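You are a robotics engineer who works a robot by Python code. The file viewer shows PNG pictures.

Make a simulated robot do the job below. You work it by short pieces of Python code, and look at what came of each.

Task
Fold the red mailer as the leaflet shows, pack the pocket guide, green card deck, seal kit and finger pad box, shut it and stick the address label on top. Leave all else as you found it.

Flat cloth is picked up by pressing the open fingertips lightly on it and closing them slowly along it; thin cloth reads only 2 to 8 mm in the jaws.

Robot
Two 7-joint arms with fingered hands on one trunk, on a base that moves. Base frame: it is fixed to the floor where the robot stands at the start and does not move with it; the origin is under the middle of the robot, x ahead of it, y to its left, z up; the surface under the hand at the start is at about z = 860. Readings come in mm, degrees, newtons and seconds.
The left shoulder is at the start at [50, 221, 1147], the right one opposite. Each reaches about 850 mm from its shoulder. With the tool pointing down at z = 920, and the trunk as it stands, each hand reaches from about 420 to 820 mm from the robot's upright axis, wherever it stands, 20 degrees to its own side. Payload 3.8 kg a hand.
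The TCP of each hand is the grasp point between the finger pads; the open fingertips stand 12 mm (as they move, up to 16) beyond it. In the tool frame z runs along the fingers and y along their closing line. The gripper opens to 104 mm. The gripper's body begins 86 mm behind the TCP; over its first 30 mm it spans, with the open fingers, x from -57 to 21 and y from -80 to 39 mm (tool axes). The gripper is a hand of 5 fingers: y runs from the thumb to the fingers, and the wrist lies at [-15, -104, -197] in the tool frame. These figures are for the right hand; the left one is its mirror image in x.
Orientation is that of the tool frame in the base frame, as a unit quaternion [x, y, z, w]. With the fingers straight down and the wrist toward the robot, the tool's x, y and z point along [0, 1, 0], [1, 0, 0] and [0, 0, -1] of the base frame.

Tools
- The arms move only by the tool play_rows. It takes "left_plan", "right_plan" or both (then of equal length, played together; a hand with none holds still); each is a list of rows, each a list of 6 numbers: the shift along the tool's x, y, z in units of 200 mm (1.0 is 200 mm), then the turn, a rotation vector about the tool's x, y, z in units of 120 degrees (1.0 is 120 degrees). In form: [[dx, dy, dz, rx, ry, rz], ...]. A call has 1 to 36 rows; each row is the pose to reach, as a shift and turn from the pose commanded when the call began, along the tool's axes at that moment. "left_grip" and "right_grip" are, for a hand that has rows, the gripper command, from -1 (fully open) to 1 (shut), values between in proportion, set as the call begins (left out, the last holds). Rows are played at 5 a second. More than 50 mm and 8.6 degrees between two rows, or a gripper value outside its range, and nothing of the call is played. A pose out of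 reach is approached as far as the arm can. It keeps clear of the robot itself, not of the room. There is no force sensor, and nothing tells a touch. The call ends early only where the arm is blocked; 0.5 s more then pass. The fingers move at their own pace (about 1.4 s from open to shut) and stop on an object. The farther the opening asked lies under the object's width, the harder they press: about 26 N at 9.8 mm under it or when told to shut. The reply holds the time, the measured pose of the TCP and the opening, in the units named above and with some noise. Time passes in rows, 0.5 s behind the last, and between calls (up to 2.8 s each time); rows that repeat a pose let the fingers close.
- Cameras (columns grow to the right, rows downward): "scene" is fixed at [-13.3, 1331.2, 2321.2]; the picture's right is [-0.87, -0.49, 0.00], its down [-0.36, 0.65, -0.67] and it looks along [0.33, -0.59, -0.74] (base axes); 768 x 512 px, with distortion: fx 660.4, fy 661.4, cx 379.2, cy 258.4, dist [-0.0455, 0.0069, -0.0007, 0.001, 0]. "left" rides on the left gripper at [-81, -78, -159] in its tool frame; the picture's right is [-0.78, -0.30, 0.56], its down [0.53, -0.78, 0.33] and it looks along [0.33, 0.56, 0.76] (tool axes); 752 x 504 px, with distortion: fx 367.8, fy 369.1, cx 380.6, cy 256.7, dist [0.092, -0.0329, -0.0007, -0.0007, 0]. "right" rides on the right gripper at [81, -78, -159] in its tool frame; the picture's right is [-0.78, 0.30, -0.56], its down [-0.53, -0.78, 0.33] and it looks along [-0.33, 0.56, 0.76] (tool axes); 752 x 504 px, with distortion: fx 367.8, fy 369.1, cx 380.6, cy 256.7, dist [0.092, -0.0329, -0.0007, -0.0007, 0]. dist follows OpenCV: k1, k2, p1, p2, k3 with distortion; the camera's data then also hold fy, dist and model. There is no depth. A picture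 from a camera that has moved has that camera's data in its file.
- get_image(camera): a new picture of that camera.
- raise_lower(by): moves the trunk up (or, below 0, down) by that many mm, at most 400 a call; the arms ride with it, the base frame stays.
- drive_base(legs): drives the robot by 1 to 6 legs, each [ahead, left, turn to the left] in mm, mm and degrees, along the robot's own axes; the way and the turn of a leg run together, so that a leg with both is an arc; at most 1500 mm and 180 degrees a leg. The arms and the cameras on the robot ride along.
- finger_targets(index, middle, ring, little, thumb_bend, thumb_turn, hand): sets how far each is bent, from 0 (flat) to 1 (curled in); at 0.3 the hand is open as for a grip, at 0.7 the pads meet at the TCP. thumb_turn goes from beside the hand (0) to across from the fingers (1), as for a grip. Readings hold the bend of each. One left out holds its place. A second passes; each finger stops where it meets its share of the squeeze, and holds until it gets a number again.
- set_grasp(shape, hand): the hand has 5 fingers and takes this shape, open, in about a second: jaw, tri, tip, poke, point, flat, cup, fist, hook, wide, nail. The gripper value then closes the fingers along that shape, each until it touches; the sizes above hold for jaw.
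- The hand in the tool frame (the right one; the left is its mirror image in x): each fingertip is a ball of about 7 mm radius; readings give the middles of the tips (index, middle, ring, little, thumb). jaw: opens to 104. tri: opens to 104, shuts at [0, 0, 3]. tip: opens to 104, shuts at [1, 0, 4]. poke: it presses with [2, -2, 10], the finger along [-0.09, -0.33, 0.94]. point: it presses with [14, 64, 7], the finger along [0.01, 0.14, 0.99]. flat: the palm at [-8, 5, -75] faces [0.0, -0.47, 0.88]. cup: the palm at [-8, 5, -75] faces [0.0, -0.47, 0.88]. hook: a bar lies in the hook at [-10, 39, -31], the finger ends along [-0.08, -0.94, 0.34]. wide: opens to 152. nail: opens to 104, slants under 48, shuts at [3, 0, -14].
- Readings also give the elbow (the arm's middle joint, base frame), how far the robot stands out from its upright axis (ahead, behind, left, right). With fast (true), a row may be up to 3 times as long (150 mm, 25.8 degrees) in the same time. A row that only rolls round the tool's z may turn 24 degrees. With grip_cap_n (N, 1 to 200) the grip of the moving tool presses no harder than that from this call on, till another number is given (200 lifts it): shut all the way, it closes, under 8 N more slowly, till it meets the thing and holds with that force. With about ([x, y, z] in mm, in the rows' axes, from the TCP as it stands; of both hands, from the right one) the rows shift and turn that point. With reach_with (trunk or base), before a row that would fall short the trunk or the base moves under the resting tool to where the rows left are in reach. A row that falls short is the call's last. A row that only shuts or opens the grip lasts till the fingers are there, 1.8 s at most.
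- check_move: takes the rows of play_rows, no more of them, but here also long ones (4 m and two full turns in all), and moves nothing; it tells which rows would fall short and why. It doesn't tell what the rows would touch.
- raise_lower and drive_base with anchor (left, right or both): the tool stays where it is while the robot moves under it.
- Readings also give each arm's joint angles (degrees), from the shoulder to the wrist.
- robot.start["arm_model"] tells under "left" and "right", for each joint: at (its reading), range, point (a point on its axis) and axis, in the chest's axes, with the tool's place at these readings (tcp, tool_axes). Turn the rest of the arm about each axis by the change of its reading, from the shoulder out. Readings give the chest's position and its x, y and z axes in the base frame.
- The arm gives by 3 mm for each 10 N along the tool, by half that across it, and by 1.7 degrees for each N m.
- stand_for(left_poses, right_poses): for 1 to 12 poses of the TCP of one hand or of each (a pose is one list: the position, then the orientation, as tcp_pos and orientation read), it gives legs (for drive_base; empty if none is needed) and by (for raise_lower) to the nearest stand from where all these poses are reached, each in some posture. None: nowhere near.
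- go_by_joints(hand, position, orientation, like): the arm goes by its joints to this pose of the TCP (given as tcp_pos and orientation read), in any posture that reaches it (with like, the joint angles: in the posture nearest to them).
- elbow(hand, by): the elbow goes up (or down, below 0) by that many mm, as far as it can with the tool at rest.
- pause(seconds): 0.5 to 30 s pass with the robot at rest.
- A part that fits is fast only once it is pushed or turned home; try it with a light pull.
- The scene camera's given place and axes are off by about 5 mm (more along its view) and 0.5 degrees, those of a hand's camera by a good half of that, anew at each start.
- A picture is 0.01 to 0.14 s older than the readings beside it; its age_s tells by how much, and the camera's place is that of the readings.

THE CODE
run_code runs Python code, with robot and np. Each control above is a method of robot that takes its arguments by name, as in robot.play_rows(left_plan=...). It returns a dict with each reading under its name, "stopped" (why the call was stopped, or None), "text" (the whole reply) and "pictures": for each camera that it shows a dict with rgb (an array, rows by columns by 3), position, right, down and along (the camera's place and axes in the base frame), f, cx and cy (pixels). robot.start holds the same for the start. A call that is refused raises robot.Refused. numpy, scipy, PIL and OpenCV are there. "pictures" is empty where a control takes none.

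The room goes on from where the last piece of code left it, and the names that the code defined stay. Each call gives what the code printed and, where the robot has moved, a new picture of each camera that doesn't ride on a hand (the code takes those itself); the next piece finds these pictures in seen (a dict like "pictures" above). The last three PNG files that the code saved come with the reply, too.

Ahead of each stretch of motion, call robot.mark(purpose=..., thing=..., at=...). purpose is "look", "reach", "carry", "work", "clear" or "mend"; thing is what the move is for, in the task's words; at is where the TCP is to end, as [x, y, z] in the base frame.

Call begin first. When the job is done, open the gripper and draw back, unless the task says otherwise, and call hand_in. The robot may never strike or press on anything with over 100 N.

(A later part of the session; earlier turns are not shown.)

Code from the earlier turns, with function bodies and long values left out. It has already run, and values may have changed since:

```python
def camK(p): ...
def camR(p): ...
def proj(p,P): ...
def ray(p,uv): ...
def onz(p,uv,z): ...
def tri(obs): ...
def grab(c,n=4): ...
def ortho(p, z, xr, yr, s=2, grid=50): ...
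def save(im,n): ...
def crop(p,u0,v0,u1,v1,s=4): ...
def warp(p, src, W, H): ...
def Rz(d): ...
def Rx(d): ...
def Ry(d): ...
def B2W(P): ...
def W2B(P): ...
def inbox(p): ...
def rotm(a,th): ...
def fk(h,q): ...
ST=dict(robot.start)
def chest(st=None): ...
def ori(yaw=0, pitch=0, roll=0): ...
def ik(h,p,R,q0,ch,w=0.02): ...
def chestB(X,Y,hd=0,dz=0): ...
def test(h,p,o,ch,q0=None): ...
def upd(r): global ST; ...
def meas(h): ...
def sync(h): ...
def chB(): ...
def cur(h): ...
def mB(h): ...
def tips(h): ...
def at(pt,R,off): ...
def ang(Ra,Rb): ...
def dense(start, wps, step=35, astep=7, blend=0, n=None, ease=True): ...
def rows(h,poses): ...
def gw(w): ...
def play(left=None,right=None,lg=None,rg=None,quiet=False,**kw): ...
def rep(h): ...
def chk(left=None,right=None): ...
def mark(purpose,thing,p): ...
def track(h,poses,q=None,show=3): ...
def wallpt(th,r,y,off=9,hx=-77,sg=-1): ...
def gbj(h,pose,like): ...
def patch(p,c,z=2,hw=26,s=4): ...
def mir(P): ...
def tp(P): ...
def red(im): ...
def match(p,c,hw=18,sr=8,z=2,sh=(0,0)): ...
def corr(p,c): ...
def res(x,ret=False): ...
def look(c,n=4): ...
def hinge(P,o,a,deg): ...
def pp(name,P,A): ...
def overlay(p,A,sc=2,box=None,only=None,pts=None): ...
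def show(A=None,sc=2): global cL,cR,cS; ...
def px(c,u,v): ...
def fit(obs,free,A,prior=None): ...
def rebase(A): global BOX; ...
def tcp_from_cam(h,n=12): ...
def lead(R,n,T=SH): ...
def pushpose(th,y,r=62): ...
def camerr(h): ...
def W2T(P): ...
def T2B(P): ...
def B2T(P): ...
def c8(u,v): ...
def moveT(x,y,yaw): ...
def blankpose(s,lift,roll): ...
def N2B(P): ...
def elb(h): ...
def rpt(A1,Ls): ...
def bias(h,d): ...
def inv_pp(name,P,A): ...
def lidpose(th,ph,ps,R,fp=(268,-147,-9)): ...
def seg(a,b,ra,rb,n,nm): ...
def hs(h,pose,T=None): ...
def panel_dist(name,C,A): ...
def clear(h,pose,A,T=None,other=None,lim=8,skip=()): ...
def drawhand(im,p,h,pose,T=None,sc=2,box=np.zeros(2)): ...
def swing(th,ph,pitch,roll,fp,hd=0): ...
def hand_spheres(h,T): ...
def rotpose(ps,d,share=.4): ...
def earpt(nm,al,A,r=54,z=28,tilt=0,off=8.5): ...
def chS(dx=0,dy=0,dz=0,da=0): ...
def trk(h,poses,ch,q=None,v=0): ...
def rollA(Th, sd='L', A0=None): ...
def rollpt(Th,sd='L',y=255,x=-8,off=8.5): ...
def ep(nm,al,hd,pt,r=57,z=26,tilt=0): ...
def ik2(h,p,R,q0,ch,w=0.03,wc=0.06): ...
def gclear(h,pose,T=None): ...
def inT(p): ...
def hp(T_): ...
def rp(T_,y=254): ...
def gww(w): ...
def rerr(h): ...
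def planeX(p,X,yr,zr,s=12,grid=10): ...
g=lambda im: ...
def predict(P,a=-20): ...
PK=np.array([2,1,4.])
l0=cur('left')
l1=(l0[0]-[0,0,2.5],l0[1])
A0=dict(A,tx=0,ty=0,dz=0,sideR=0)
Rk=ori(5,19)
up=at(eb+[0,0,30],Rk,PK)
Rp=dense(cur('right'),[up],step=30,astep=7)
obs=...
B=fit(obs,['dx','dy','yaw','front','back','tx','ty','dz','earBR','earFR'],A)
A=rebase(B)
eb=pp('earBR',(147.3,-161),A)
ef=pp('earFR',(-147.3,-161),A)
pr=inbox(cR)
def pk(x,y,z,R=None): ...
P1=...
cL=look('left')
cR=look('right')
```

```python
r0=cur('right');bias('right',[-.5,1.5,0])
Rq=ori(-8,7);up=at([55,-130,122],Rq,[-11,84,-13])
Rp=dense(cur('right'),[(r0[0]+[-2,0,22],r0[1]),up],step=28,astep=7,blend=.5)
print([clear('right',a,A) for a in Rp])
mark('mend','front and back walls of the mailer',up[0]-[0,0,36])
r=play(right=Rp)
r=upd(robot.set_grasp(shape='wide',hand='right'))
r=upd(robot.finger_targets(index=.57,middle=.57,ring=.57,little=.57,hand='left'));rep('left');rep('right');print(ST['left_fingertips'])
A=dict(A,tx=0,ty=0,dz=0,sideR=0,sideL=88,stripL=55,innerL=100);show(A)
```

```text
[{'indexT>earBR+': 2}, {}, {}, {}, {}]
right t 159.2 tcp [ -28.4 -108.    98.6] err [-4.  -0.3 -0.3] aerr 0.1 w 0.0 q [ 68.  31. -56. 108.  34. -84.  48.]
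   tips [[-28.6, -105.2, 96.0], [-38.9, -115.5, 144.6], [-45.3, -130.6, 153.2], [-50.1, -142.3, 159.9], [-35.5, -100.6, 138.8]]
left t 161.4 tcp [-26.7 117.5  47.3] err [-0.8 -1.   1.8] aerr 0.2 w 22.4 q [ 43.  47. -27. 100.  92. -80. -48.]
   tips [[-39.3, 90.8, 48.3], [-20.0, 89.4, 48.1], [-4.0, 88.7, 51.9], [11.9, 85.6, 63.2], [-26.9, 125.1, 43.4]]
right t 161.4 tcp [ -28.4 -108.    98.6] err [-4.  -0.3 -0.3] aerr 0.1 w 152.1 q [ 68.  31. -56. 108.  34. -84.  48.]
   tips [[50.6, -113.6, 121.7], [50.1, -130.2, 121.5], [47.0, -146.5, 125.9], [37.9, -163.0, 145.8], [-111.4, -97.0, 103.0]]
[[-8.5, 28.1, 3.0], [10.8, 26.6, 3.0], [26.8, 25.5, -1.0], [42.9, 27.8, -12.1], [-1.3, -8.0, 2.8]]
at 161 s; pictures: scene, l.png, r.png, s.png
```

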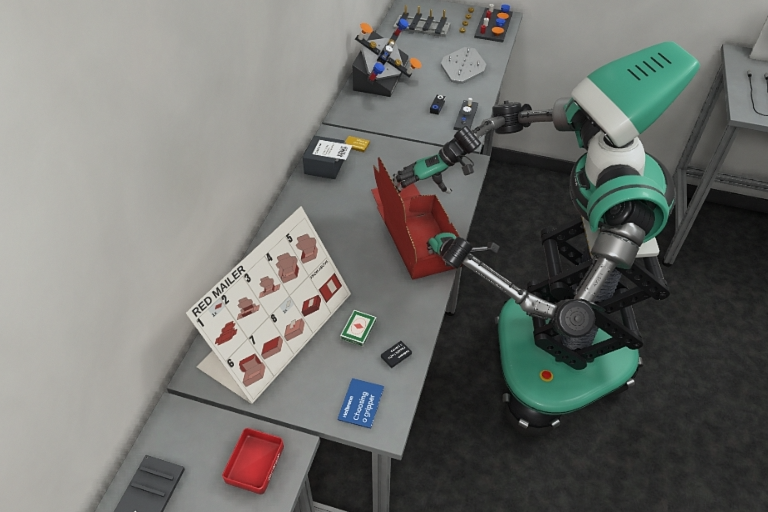

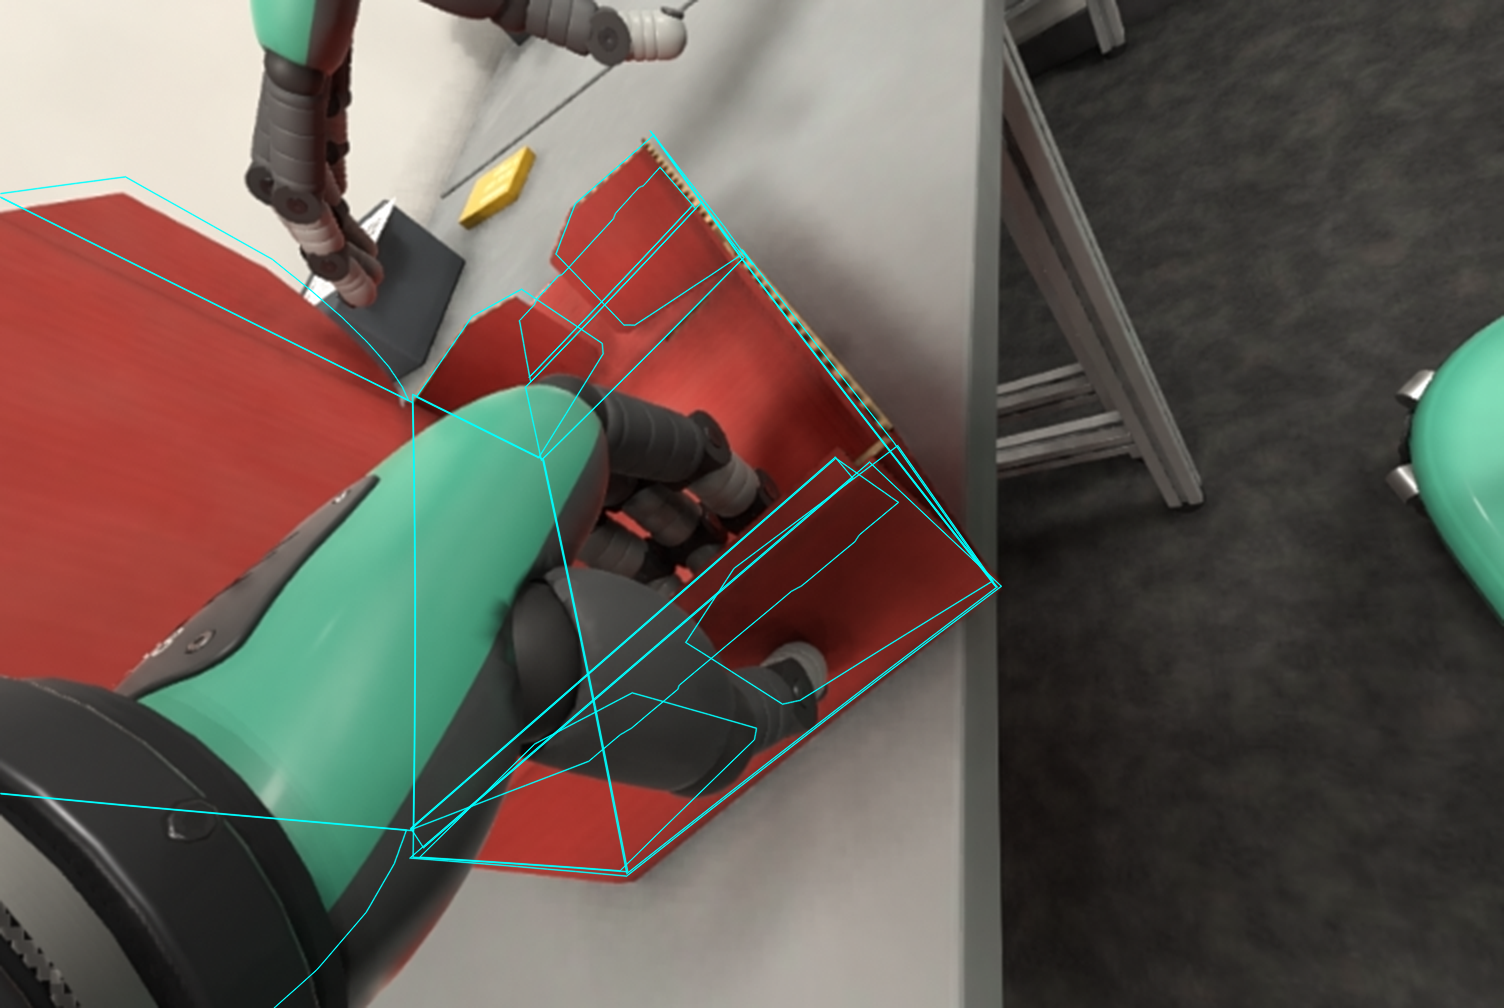

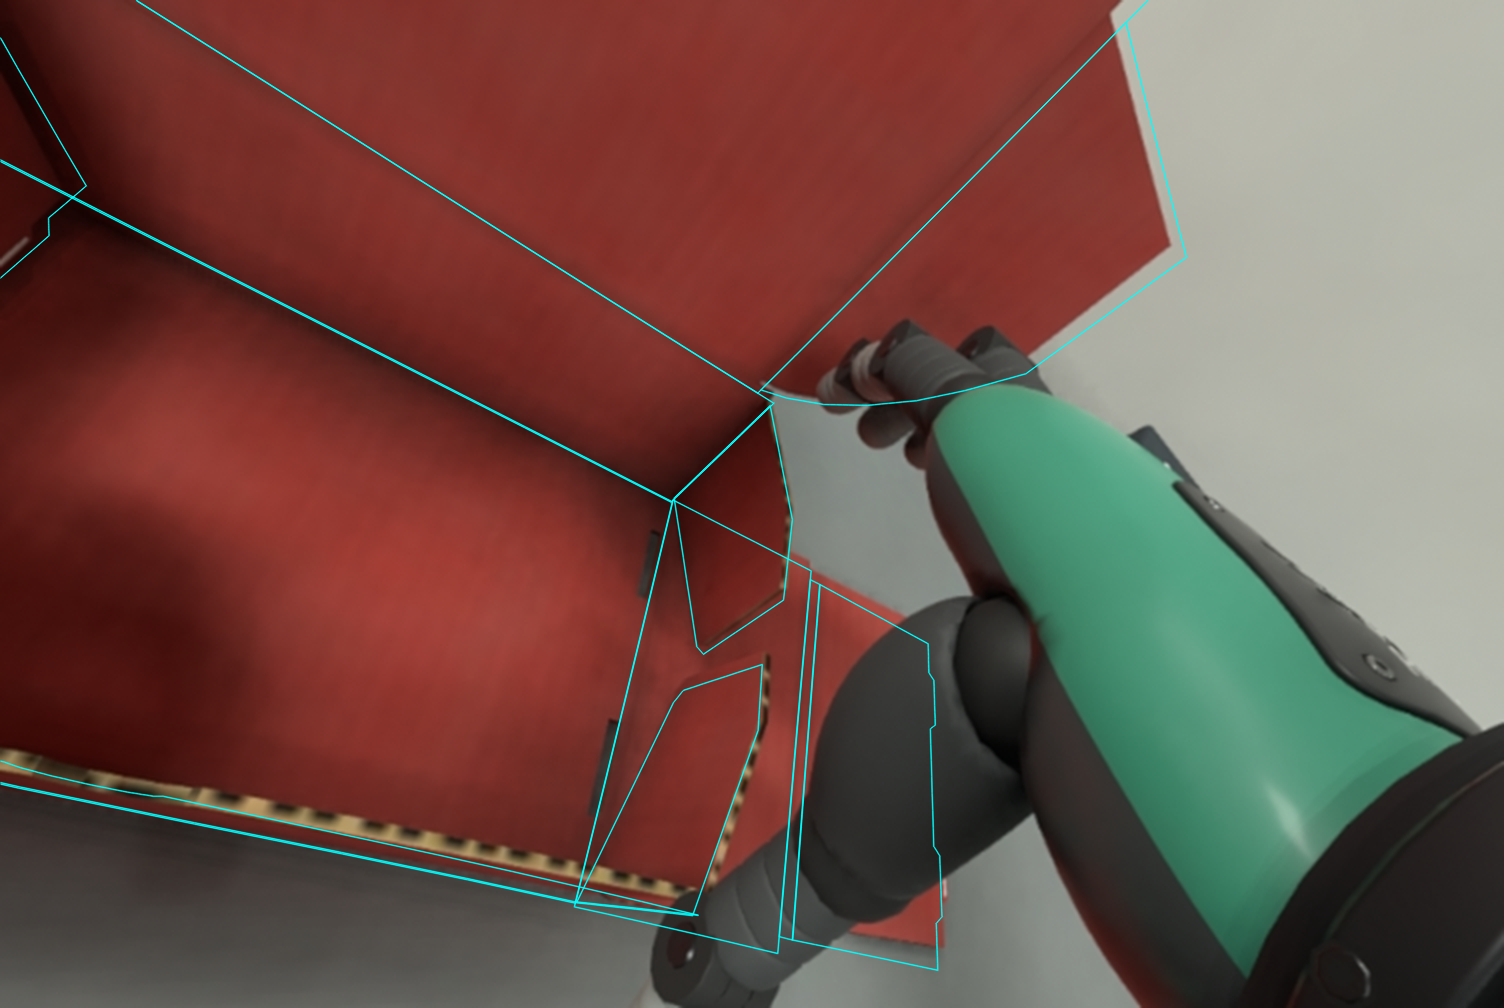

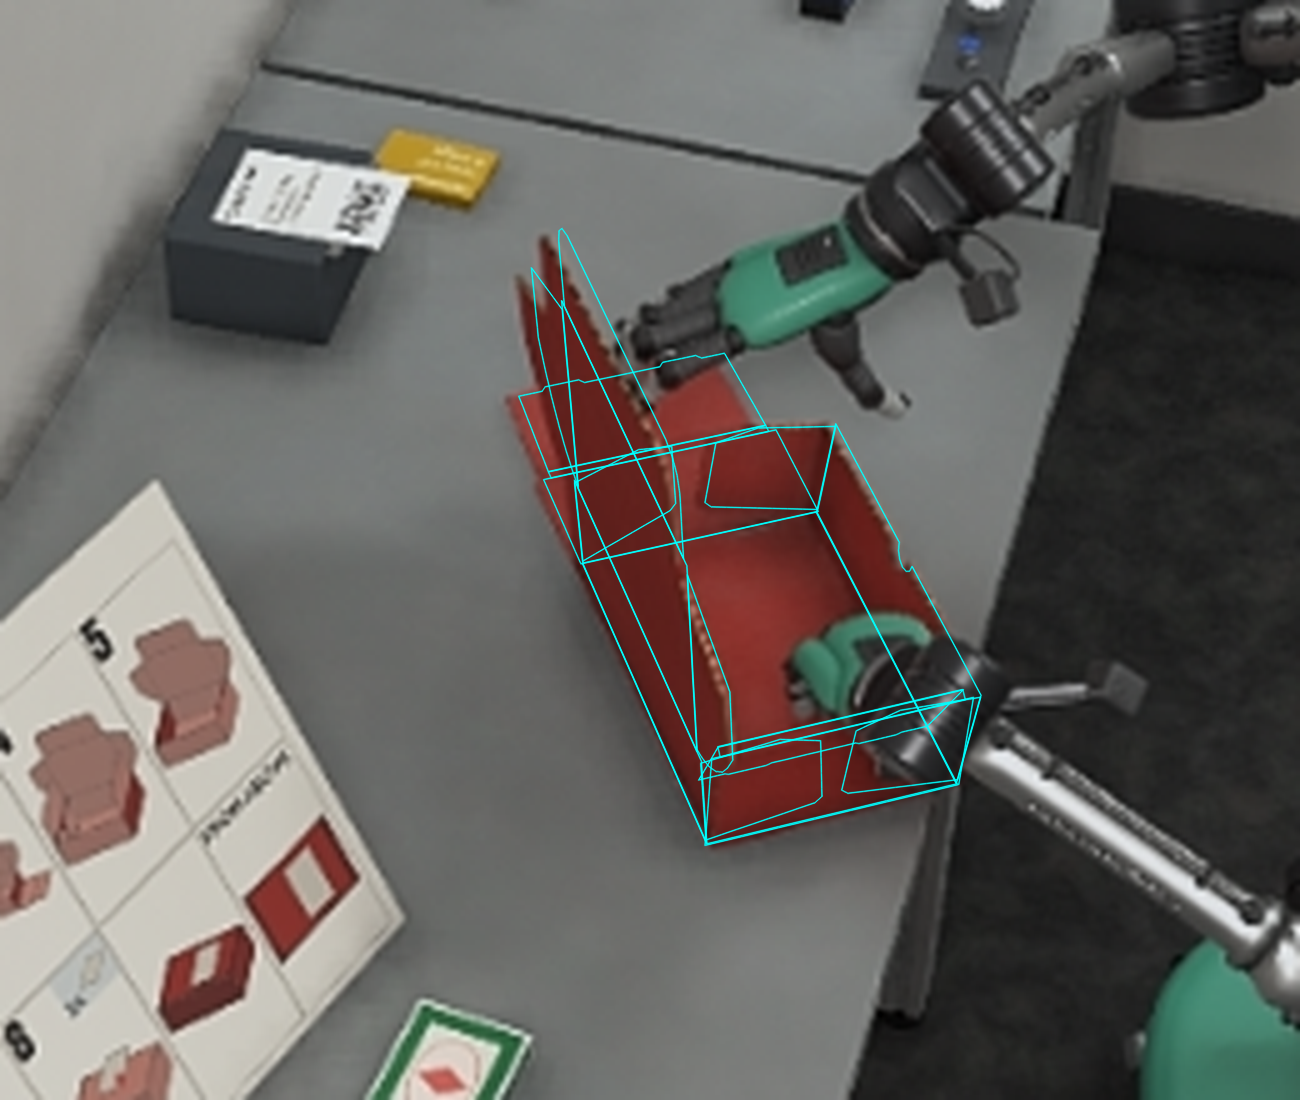

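```python
obs=[('r','base',(40.5,-115),(649,564)),('r','base',(-40.5,-115),(604,768)),('r','earBR',(134,-190),(783,590)),('r','earBR',(147,-166),(789,510)),('r','earFR',(-134,-190),(768,655)),('l','earBR',(134,-190),(516,295)),('l','earFR',(-134,-190),(550,260)),('l','front',(-152,118),(892,426)),('l','front',(-152,-118),(644,140)),('l','base',(-77.5,122),(996,585)),('l','base',(77.5,122),(630,882)),('s','innerR',(71,-276.5),(505,400)),('l','dustR',(273,-176.5),(123,193)),('r','dustR',(273,-176.5),(1171,245)),('r','innerR',(-71,-276.5),(944,947))]
B=fit(obs,['dx','dy','yaw','front','back','tx','ty','dz','earBR','earFR'],A);A=rebase(B)
eb=pp('earBR',(148,-150),A);print(eb,pp('front',(-152,-100),A))
bias('right',[-4,-.3,-.3])
SQ=at(eb+[0,0,10],Rq,[-11,84,-13]);print(SQ[0],clear('right',SQ,A))
```

```text
{'dx': 1.8, 'dy': -2.0, 'yaw': 1.3, 'front': 83.0, 'back': 85.1, 'tx': 0.2, 'ty': 0.4, 'dz': -1.2, 'earBR': 73.0, 'earFR': 77.4} res [ 0.4 -0.2  0.8 -1.8 -0.2 -1.3  1.1 -0.2 -0.5  0.1  0.1  1.7  0.2 -1.  -0.5  0.7 -0.1 -1.9  1.4 -0.3  1.5 -0.2  0.3  0.1 -0.3  0.4  1.1  1.2 -2.   0.4]
BOX {'o': array([544.61,  91.12, 860.  ]), 'a': np.float64(48.1751523608876)}
[  53.51 -127.31   71.61] [ -85.7  -100.22   73.81]
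[ -25.95 -105.03   58.47] {'thumbM>front-': 2, 'thumbT>front-': 7, 'middleT>earBR+': 1}
at 161 s; pictures: none, as the robot has not moved
```

```python
A=dict(A,tx=0,ty=0,dz=0)
SQ=(np.array([-25,-105.2,60.5]),Rq)
r=play(right=dense(cur('right'),[SQ],step=16))
S2=(SQ[0]+[3,0,4],Rq)
mark('work','front and back walls of the mailer',S2[0])
r=play(right=[(SQ[0]+[1,0,1.5],Rq),(SQ[0]+[2,0,3],Rq),S2,S2,S2,S2],rg=gww(100));rep('left');print(ST['right_fingertips'],rerr('right'));show(dict(A,front=91,back=91))
```

```text
right t 162.7 tcp [ -22.8 -104.8   59.5] err [ 2.2  0.4 -1. ] aerr 0.4 w 152.1 q [ 64.  30. -58. 104.  32. -79.  48.]
   tips [[56.3, -110.9, 82.3], [55.7, -127.5, 82.0], [52.6, -143.7, 86.5], [43.4, -160.2, 106.4], [-106.8, -92.6, 65.8]]
right t 164.3 tcp [ -19.  -103.9   69.3] err [3.  1.3 4.8] aerr 1.7 w 117.0 q [ 65.  30. -58. 105.  31. -78.  48.]
   tips [[26.0, -104.8, 69.1], [44.0, -124.2, 78.4], [34.1, -138.8, 77.3], [24.6, -152.3, 93.9], [-83.8, -93.8, 62.0]]
left t 164.3 tcp [-27.1 121.3  46.9] err [-2.   0.2  1.4] aerr 0.2 w 15.0 q [ 43.  47. -27. 100.  92. -80. -48.]
   tips [[-36.6, 101.3, 48.1], [-20.7, 95.0, 46.9], [-4.9, 92.0, 51.5], [10.8, 88.5, 62.8], [-26.6, 130.6, 43.9]]
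[[5.6, 44.1, 6.9], [-11.1, 65.8, 0.8], [-27.0, 58.1, 0.8], [-41.8, 53.1, -16.6], [0.7, -66.0, -2.6]] (array([3. , 1.3, 4.8]), array([-0.5, -1.6, -0.2]))
at 164 s; pictures: scene, l.png, r.png, s.png
```

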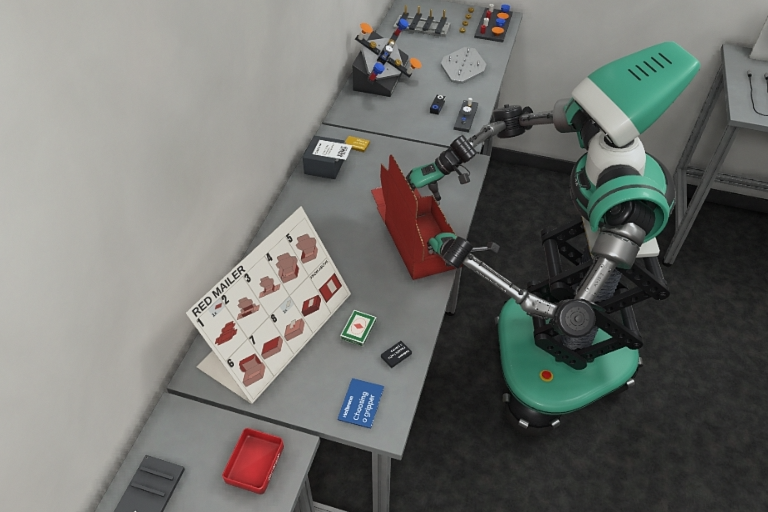

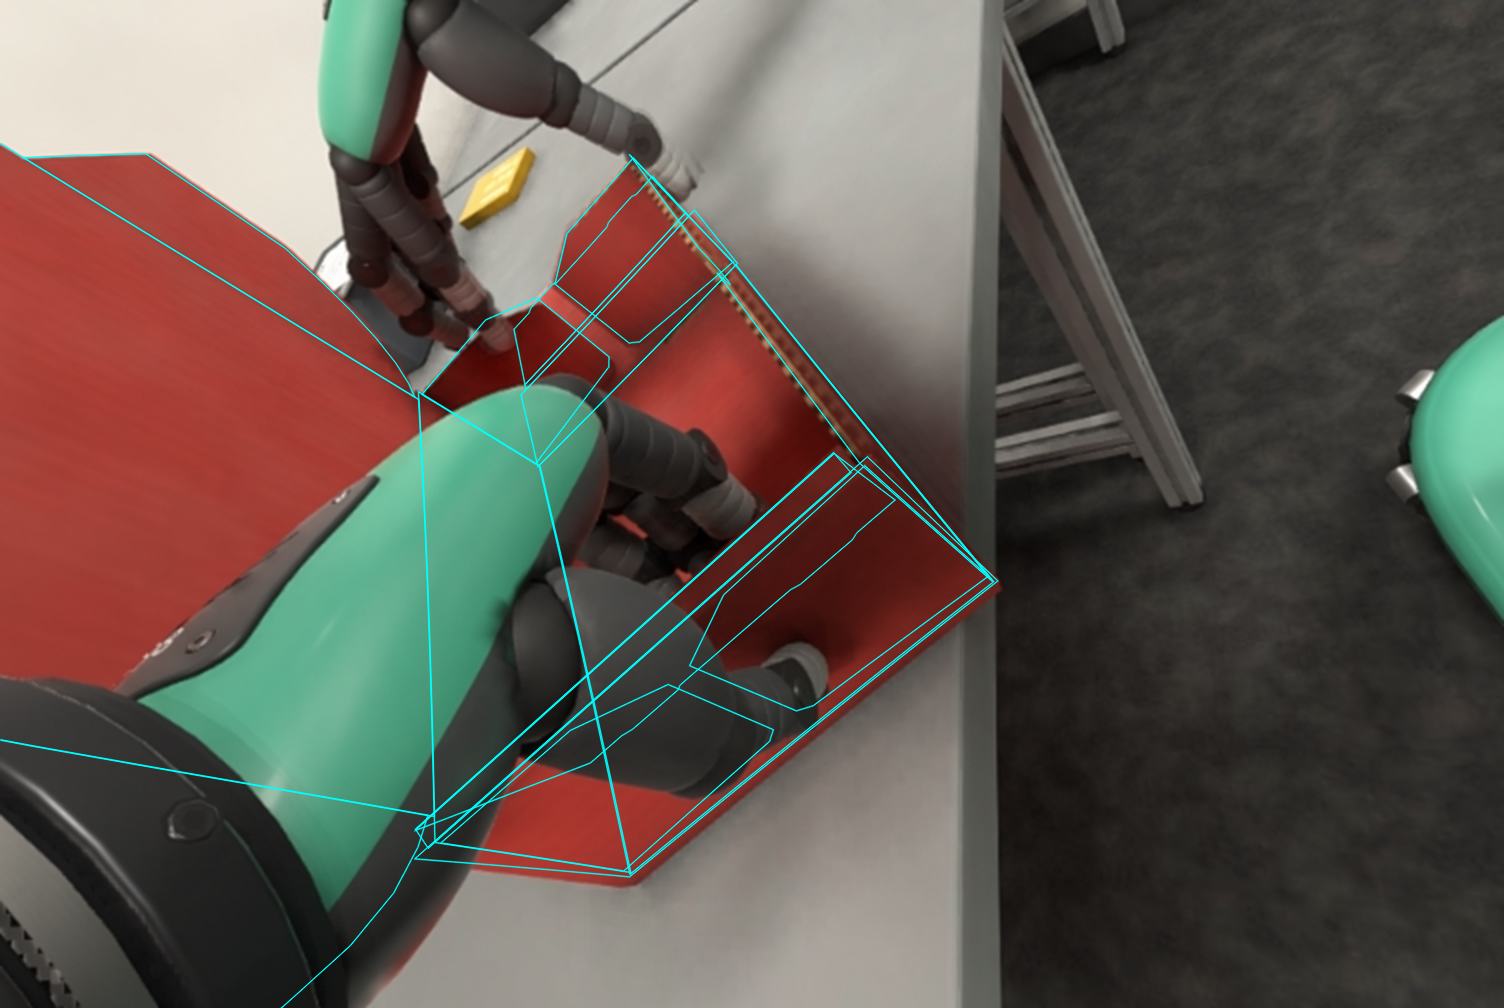

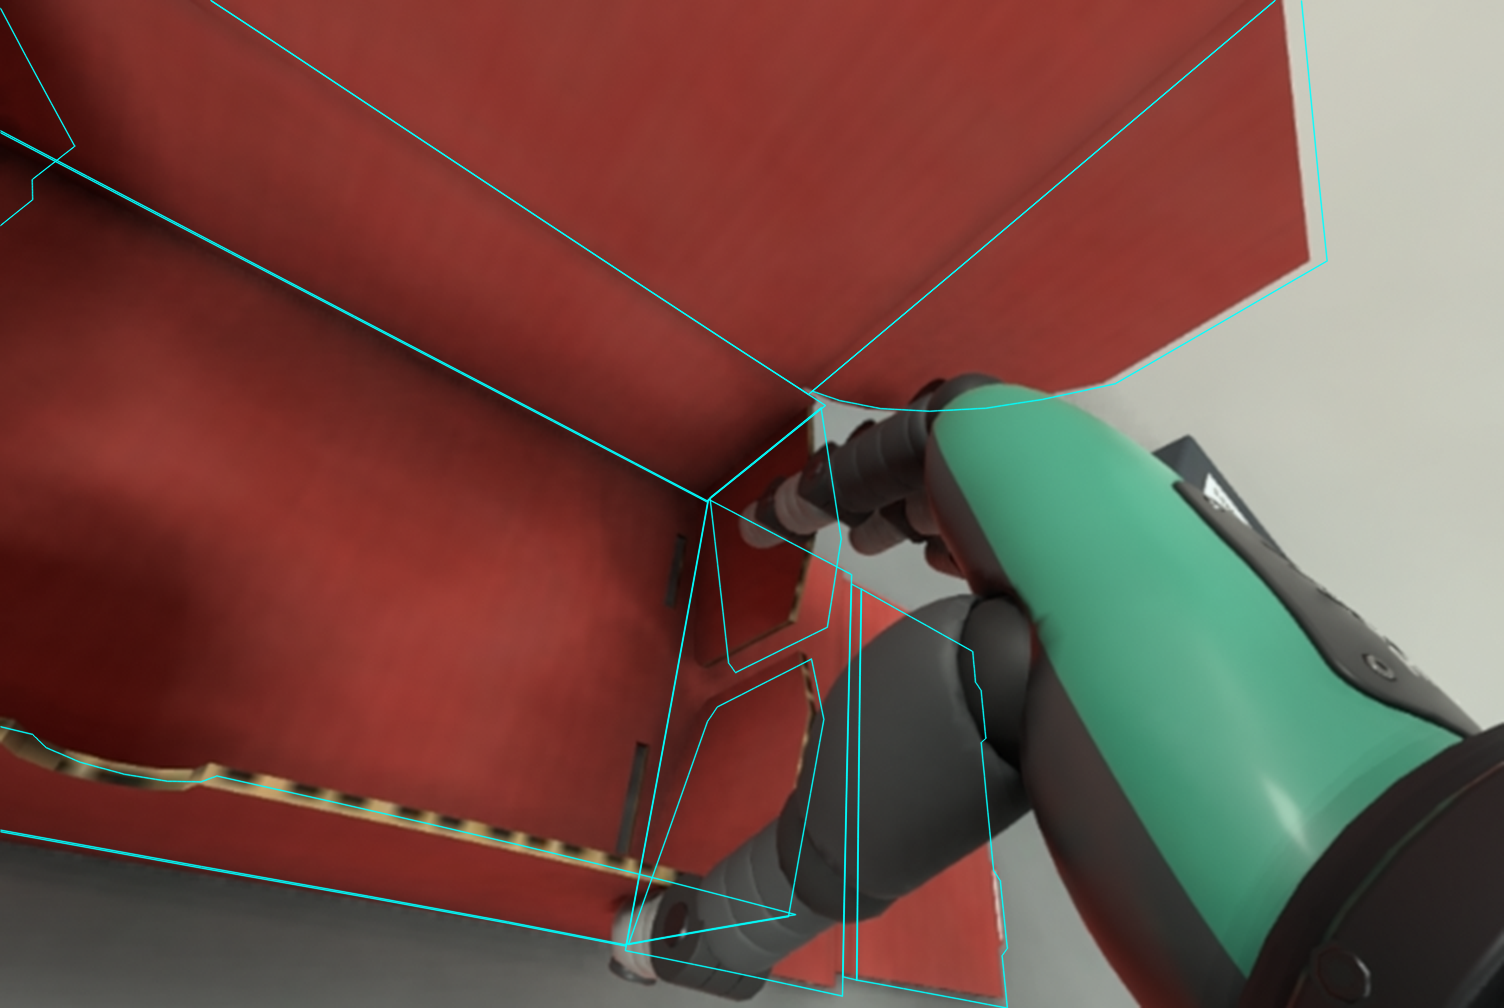

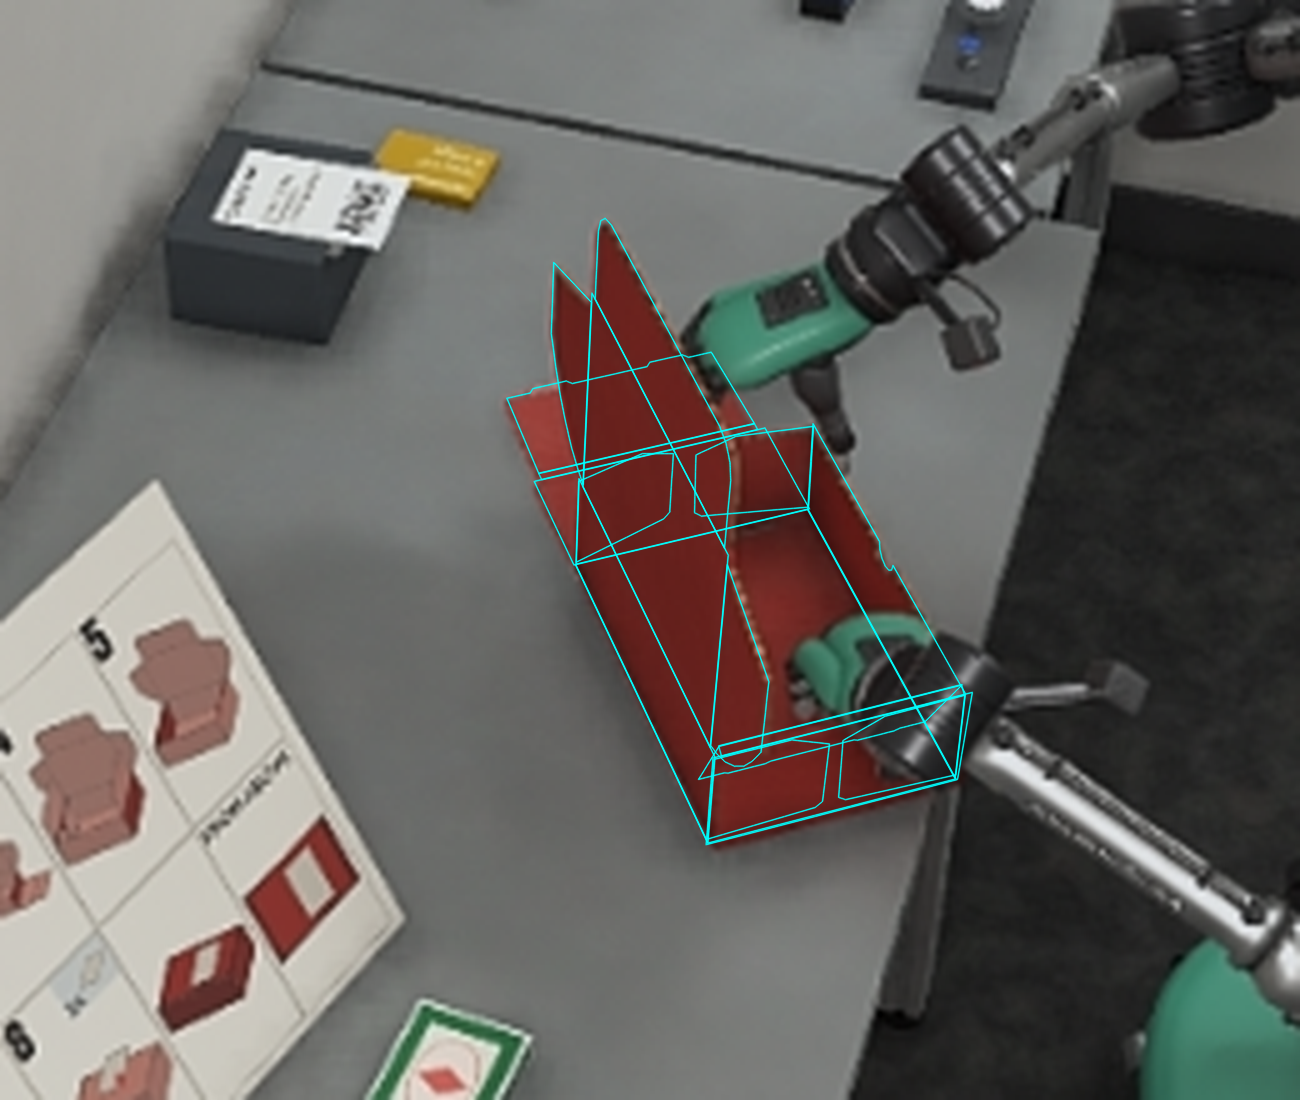

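```python
import inspect
show(A)
```

```text
at 164 s; pictures: l.png, r.png, s.png
```

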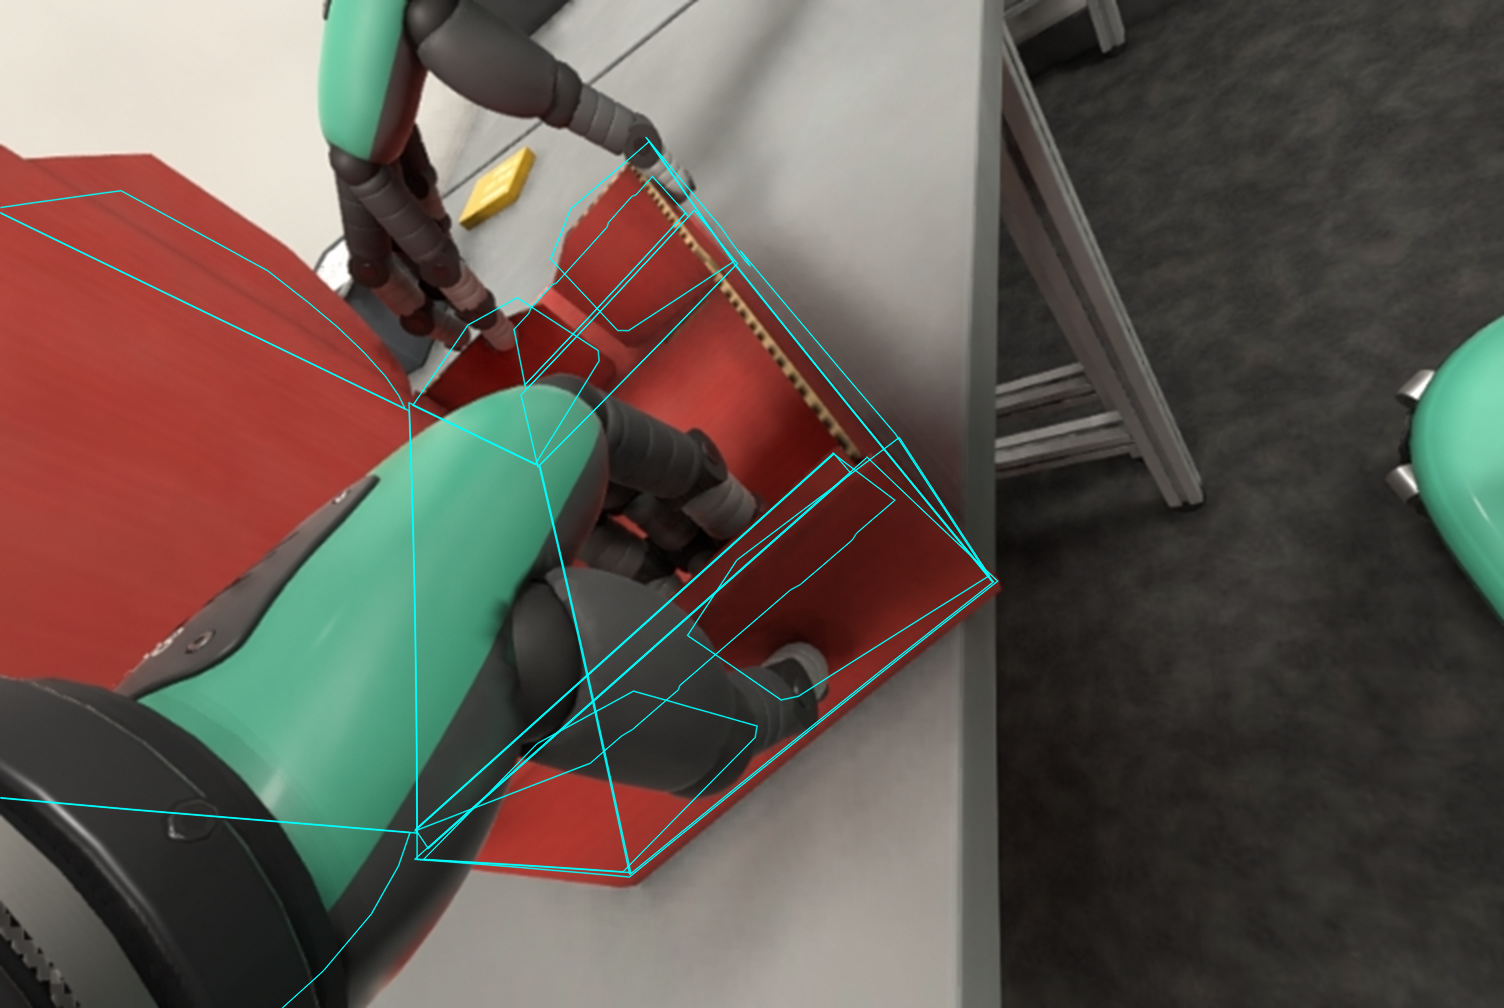

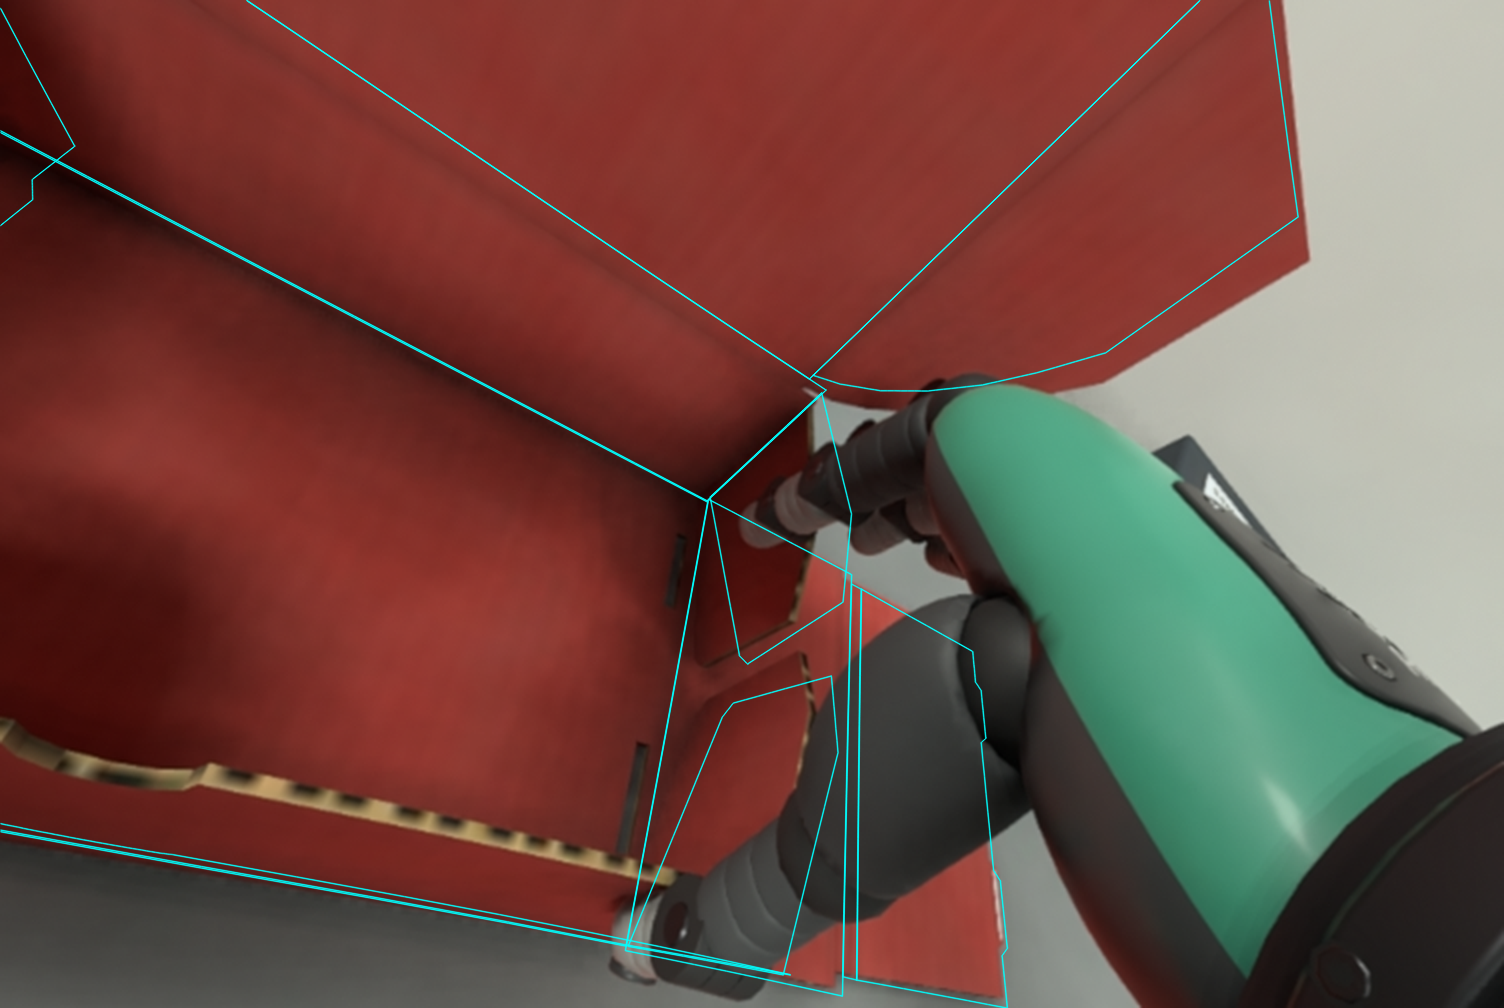

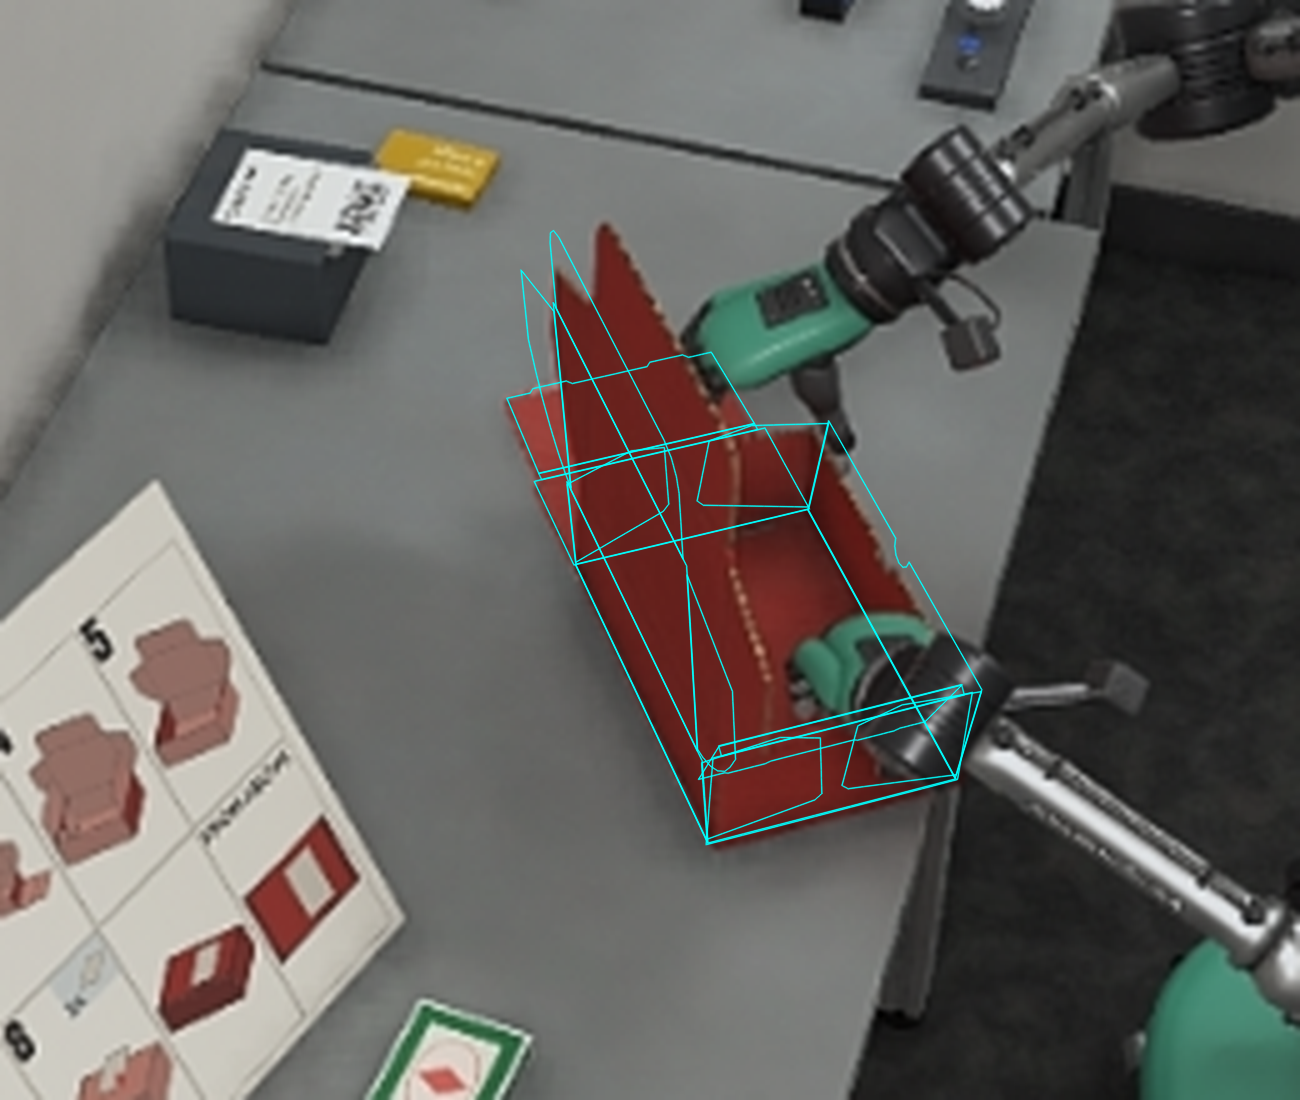

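```python
A.update(front=91,back=91)
rep('left');rep('right')
mark('work','red mailer, left inner wall',cur('left')[0])
r=play(left=[cur('left')]*5,right=[cur('right')]*5,lg=1)
show(A)
```

```text
left t 164.3 tcp [-27.1 121.3  46.9] err [-2.   0.2  1.4] aerr 0.2 w 15.0 q [ 43.  47. -27. 100.  92. -80. -48.]
   tips [[-36.6, 101.3, 48.1], [-20.7, 95.0, 46.9], [-4.9, 92.0, 51.5], [10.8, 88.5, 62.8], [-26.6, 130.6, 43.9]]
right t 164.3 tcp [ -19.  -103.9   69.3] err [3.  1.3 4.8] aerr 1.7 w 117.0 q [ 65.  30. -58. 105.  31. -78.  48.]
   tips [[26.0, -104.8, 69.1], [44.0, -124.2, 78.4], [34.1, -138.8, 77.3], [24.6, -152.3, 93.9], [-83.8, -93.8, 62.0]]
left t 165.9 tcp [-26.5 121.   46.7] err [-1.3 -0.1  1.2] aerr 0.2 w 18.8 q [ 43.  47. -27. 100.  92. -80. -48.]
   tips [[-36.2, 103.3, 46.0], [-18.7, 104.4, 47.3], [-1.5, 100.2, 48.5], [13.3, 97.6, 61.6], [-28.0, 122.7, 47.9]]
right t 165.9 tcp [ -19.3 -103.8   63. ] err [ 2.7  1.4 -1.5] aerr 0.4 w 95.7 q [ 65.  30. -58. 104.  32. -79.  47.]
   tips [[36.9, -105.4, 66.1], [35.9, -122.5, 66.7], [33.9, -139.9, 70.7], [25.0, -152.2, 86.3], [-76.2, -96.1, 53.1]]
at 166 s; pictures: scene, l.png, r.png, s.png
```

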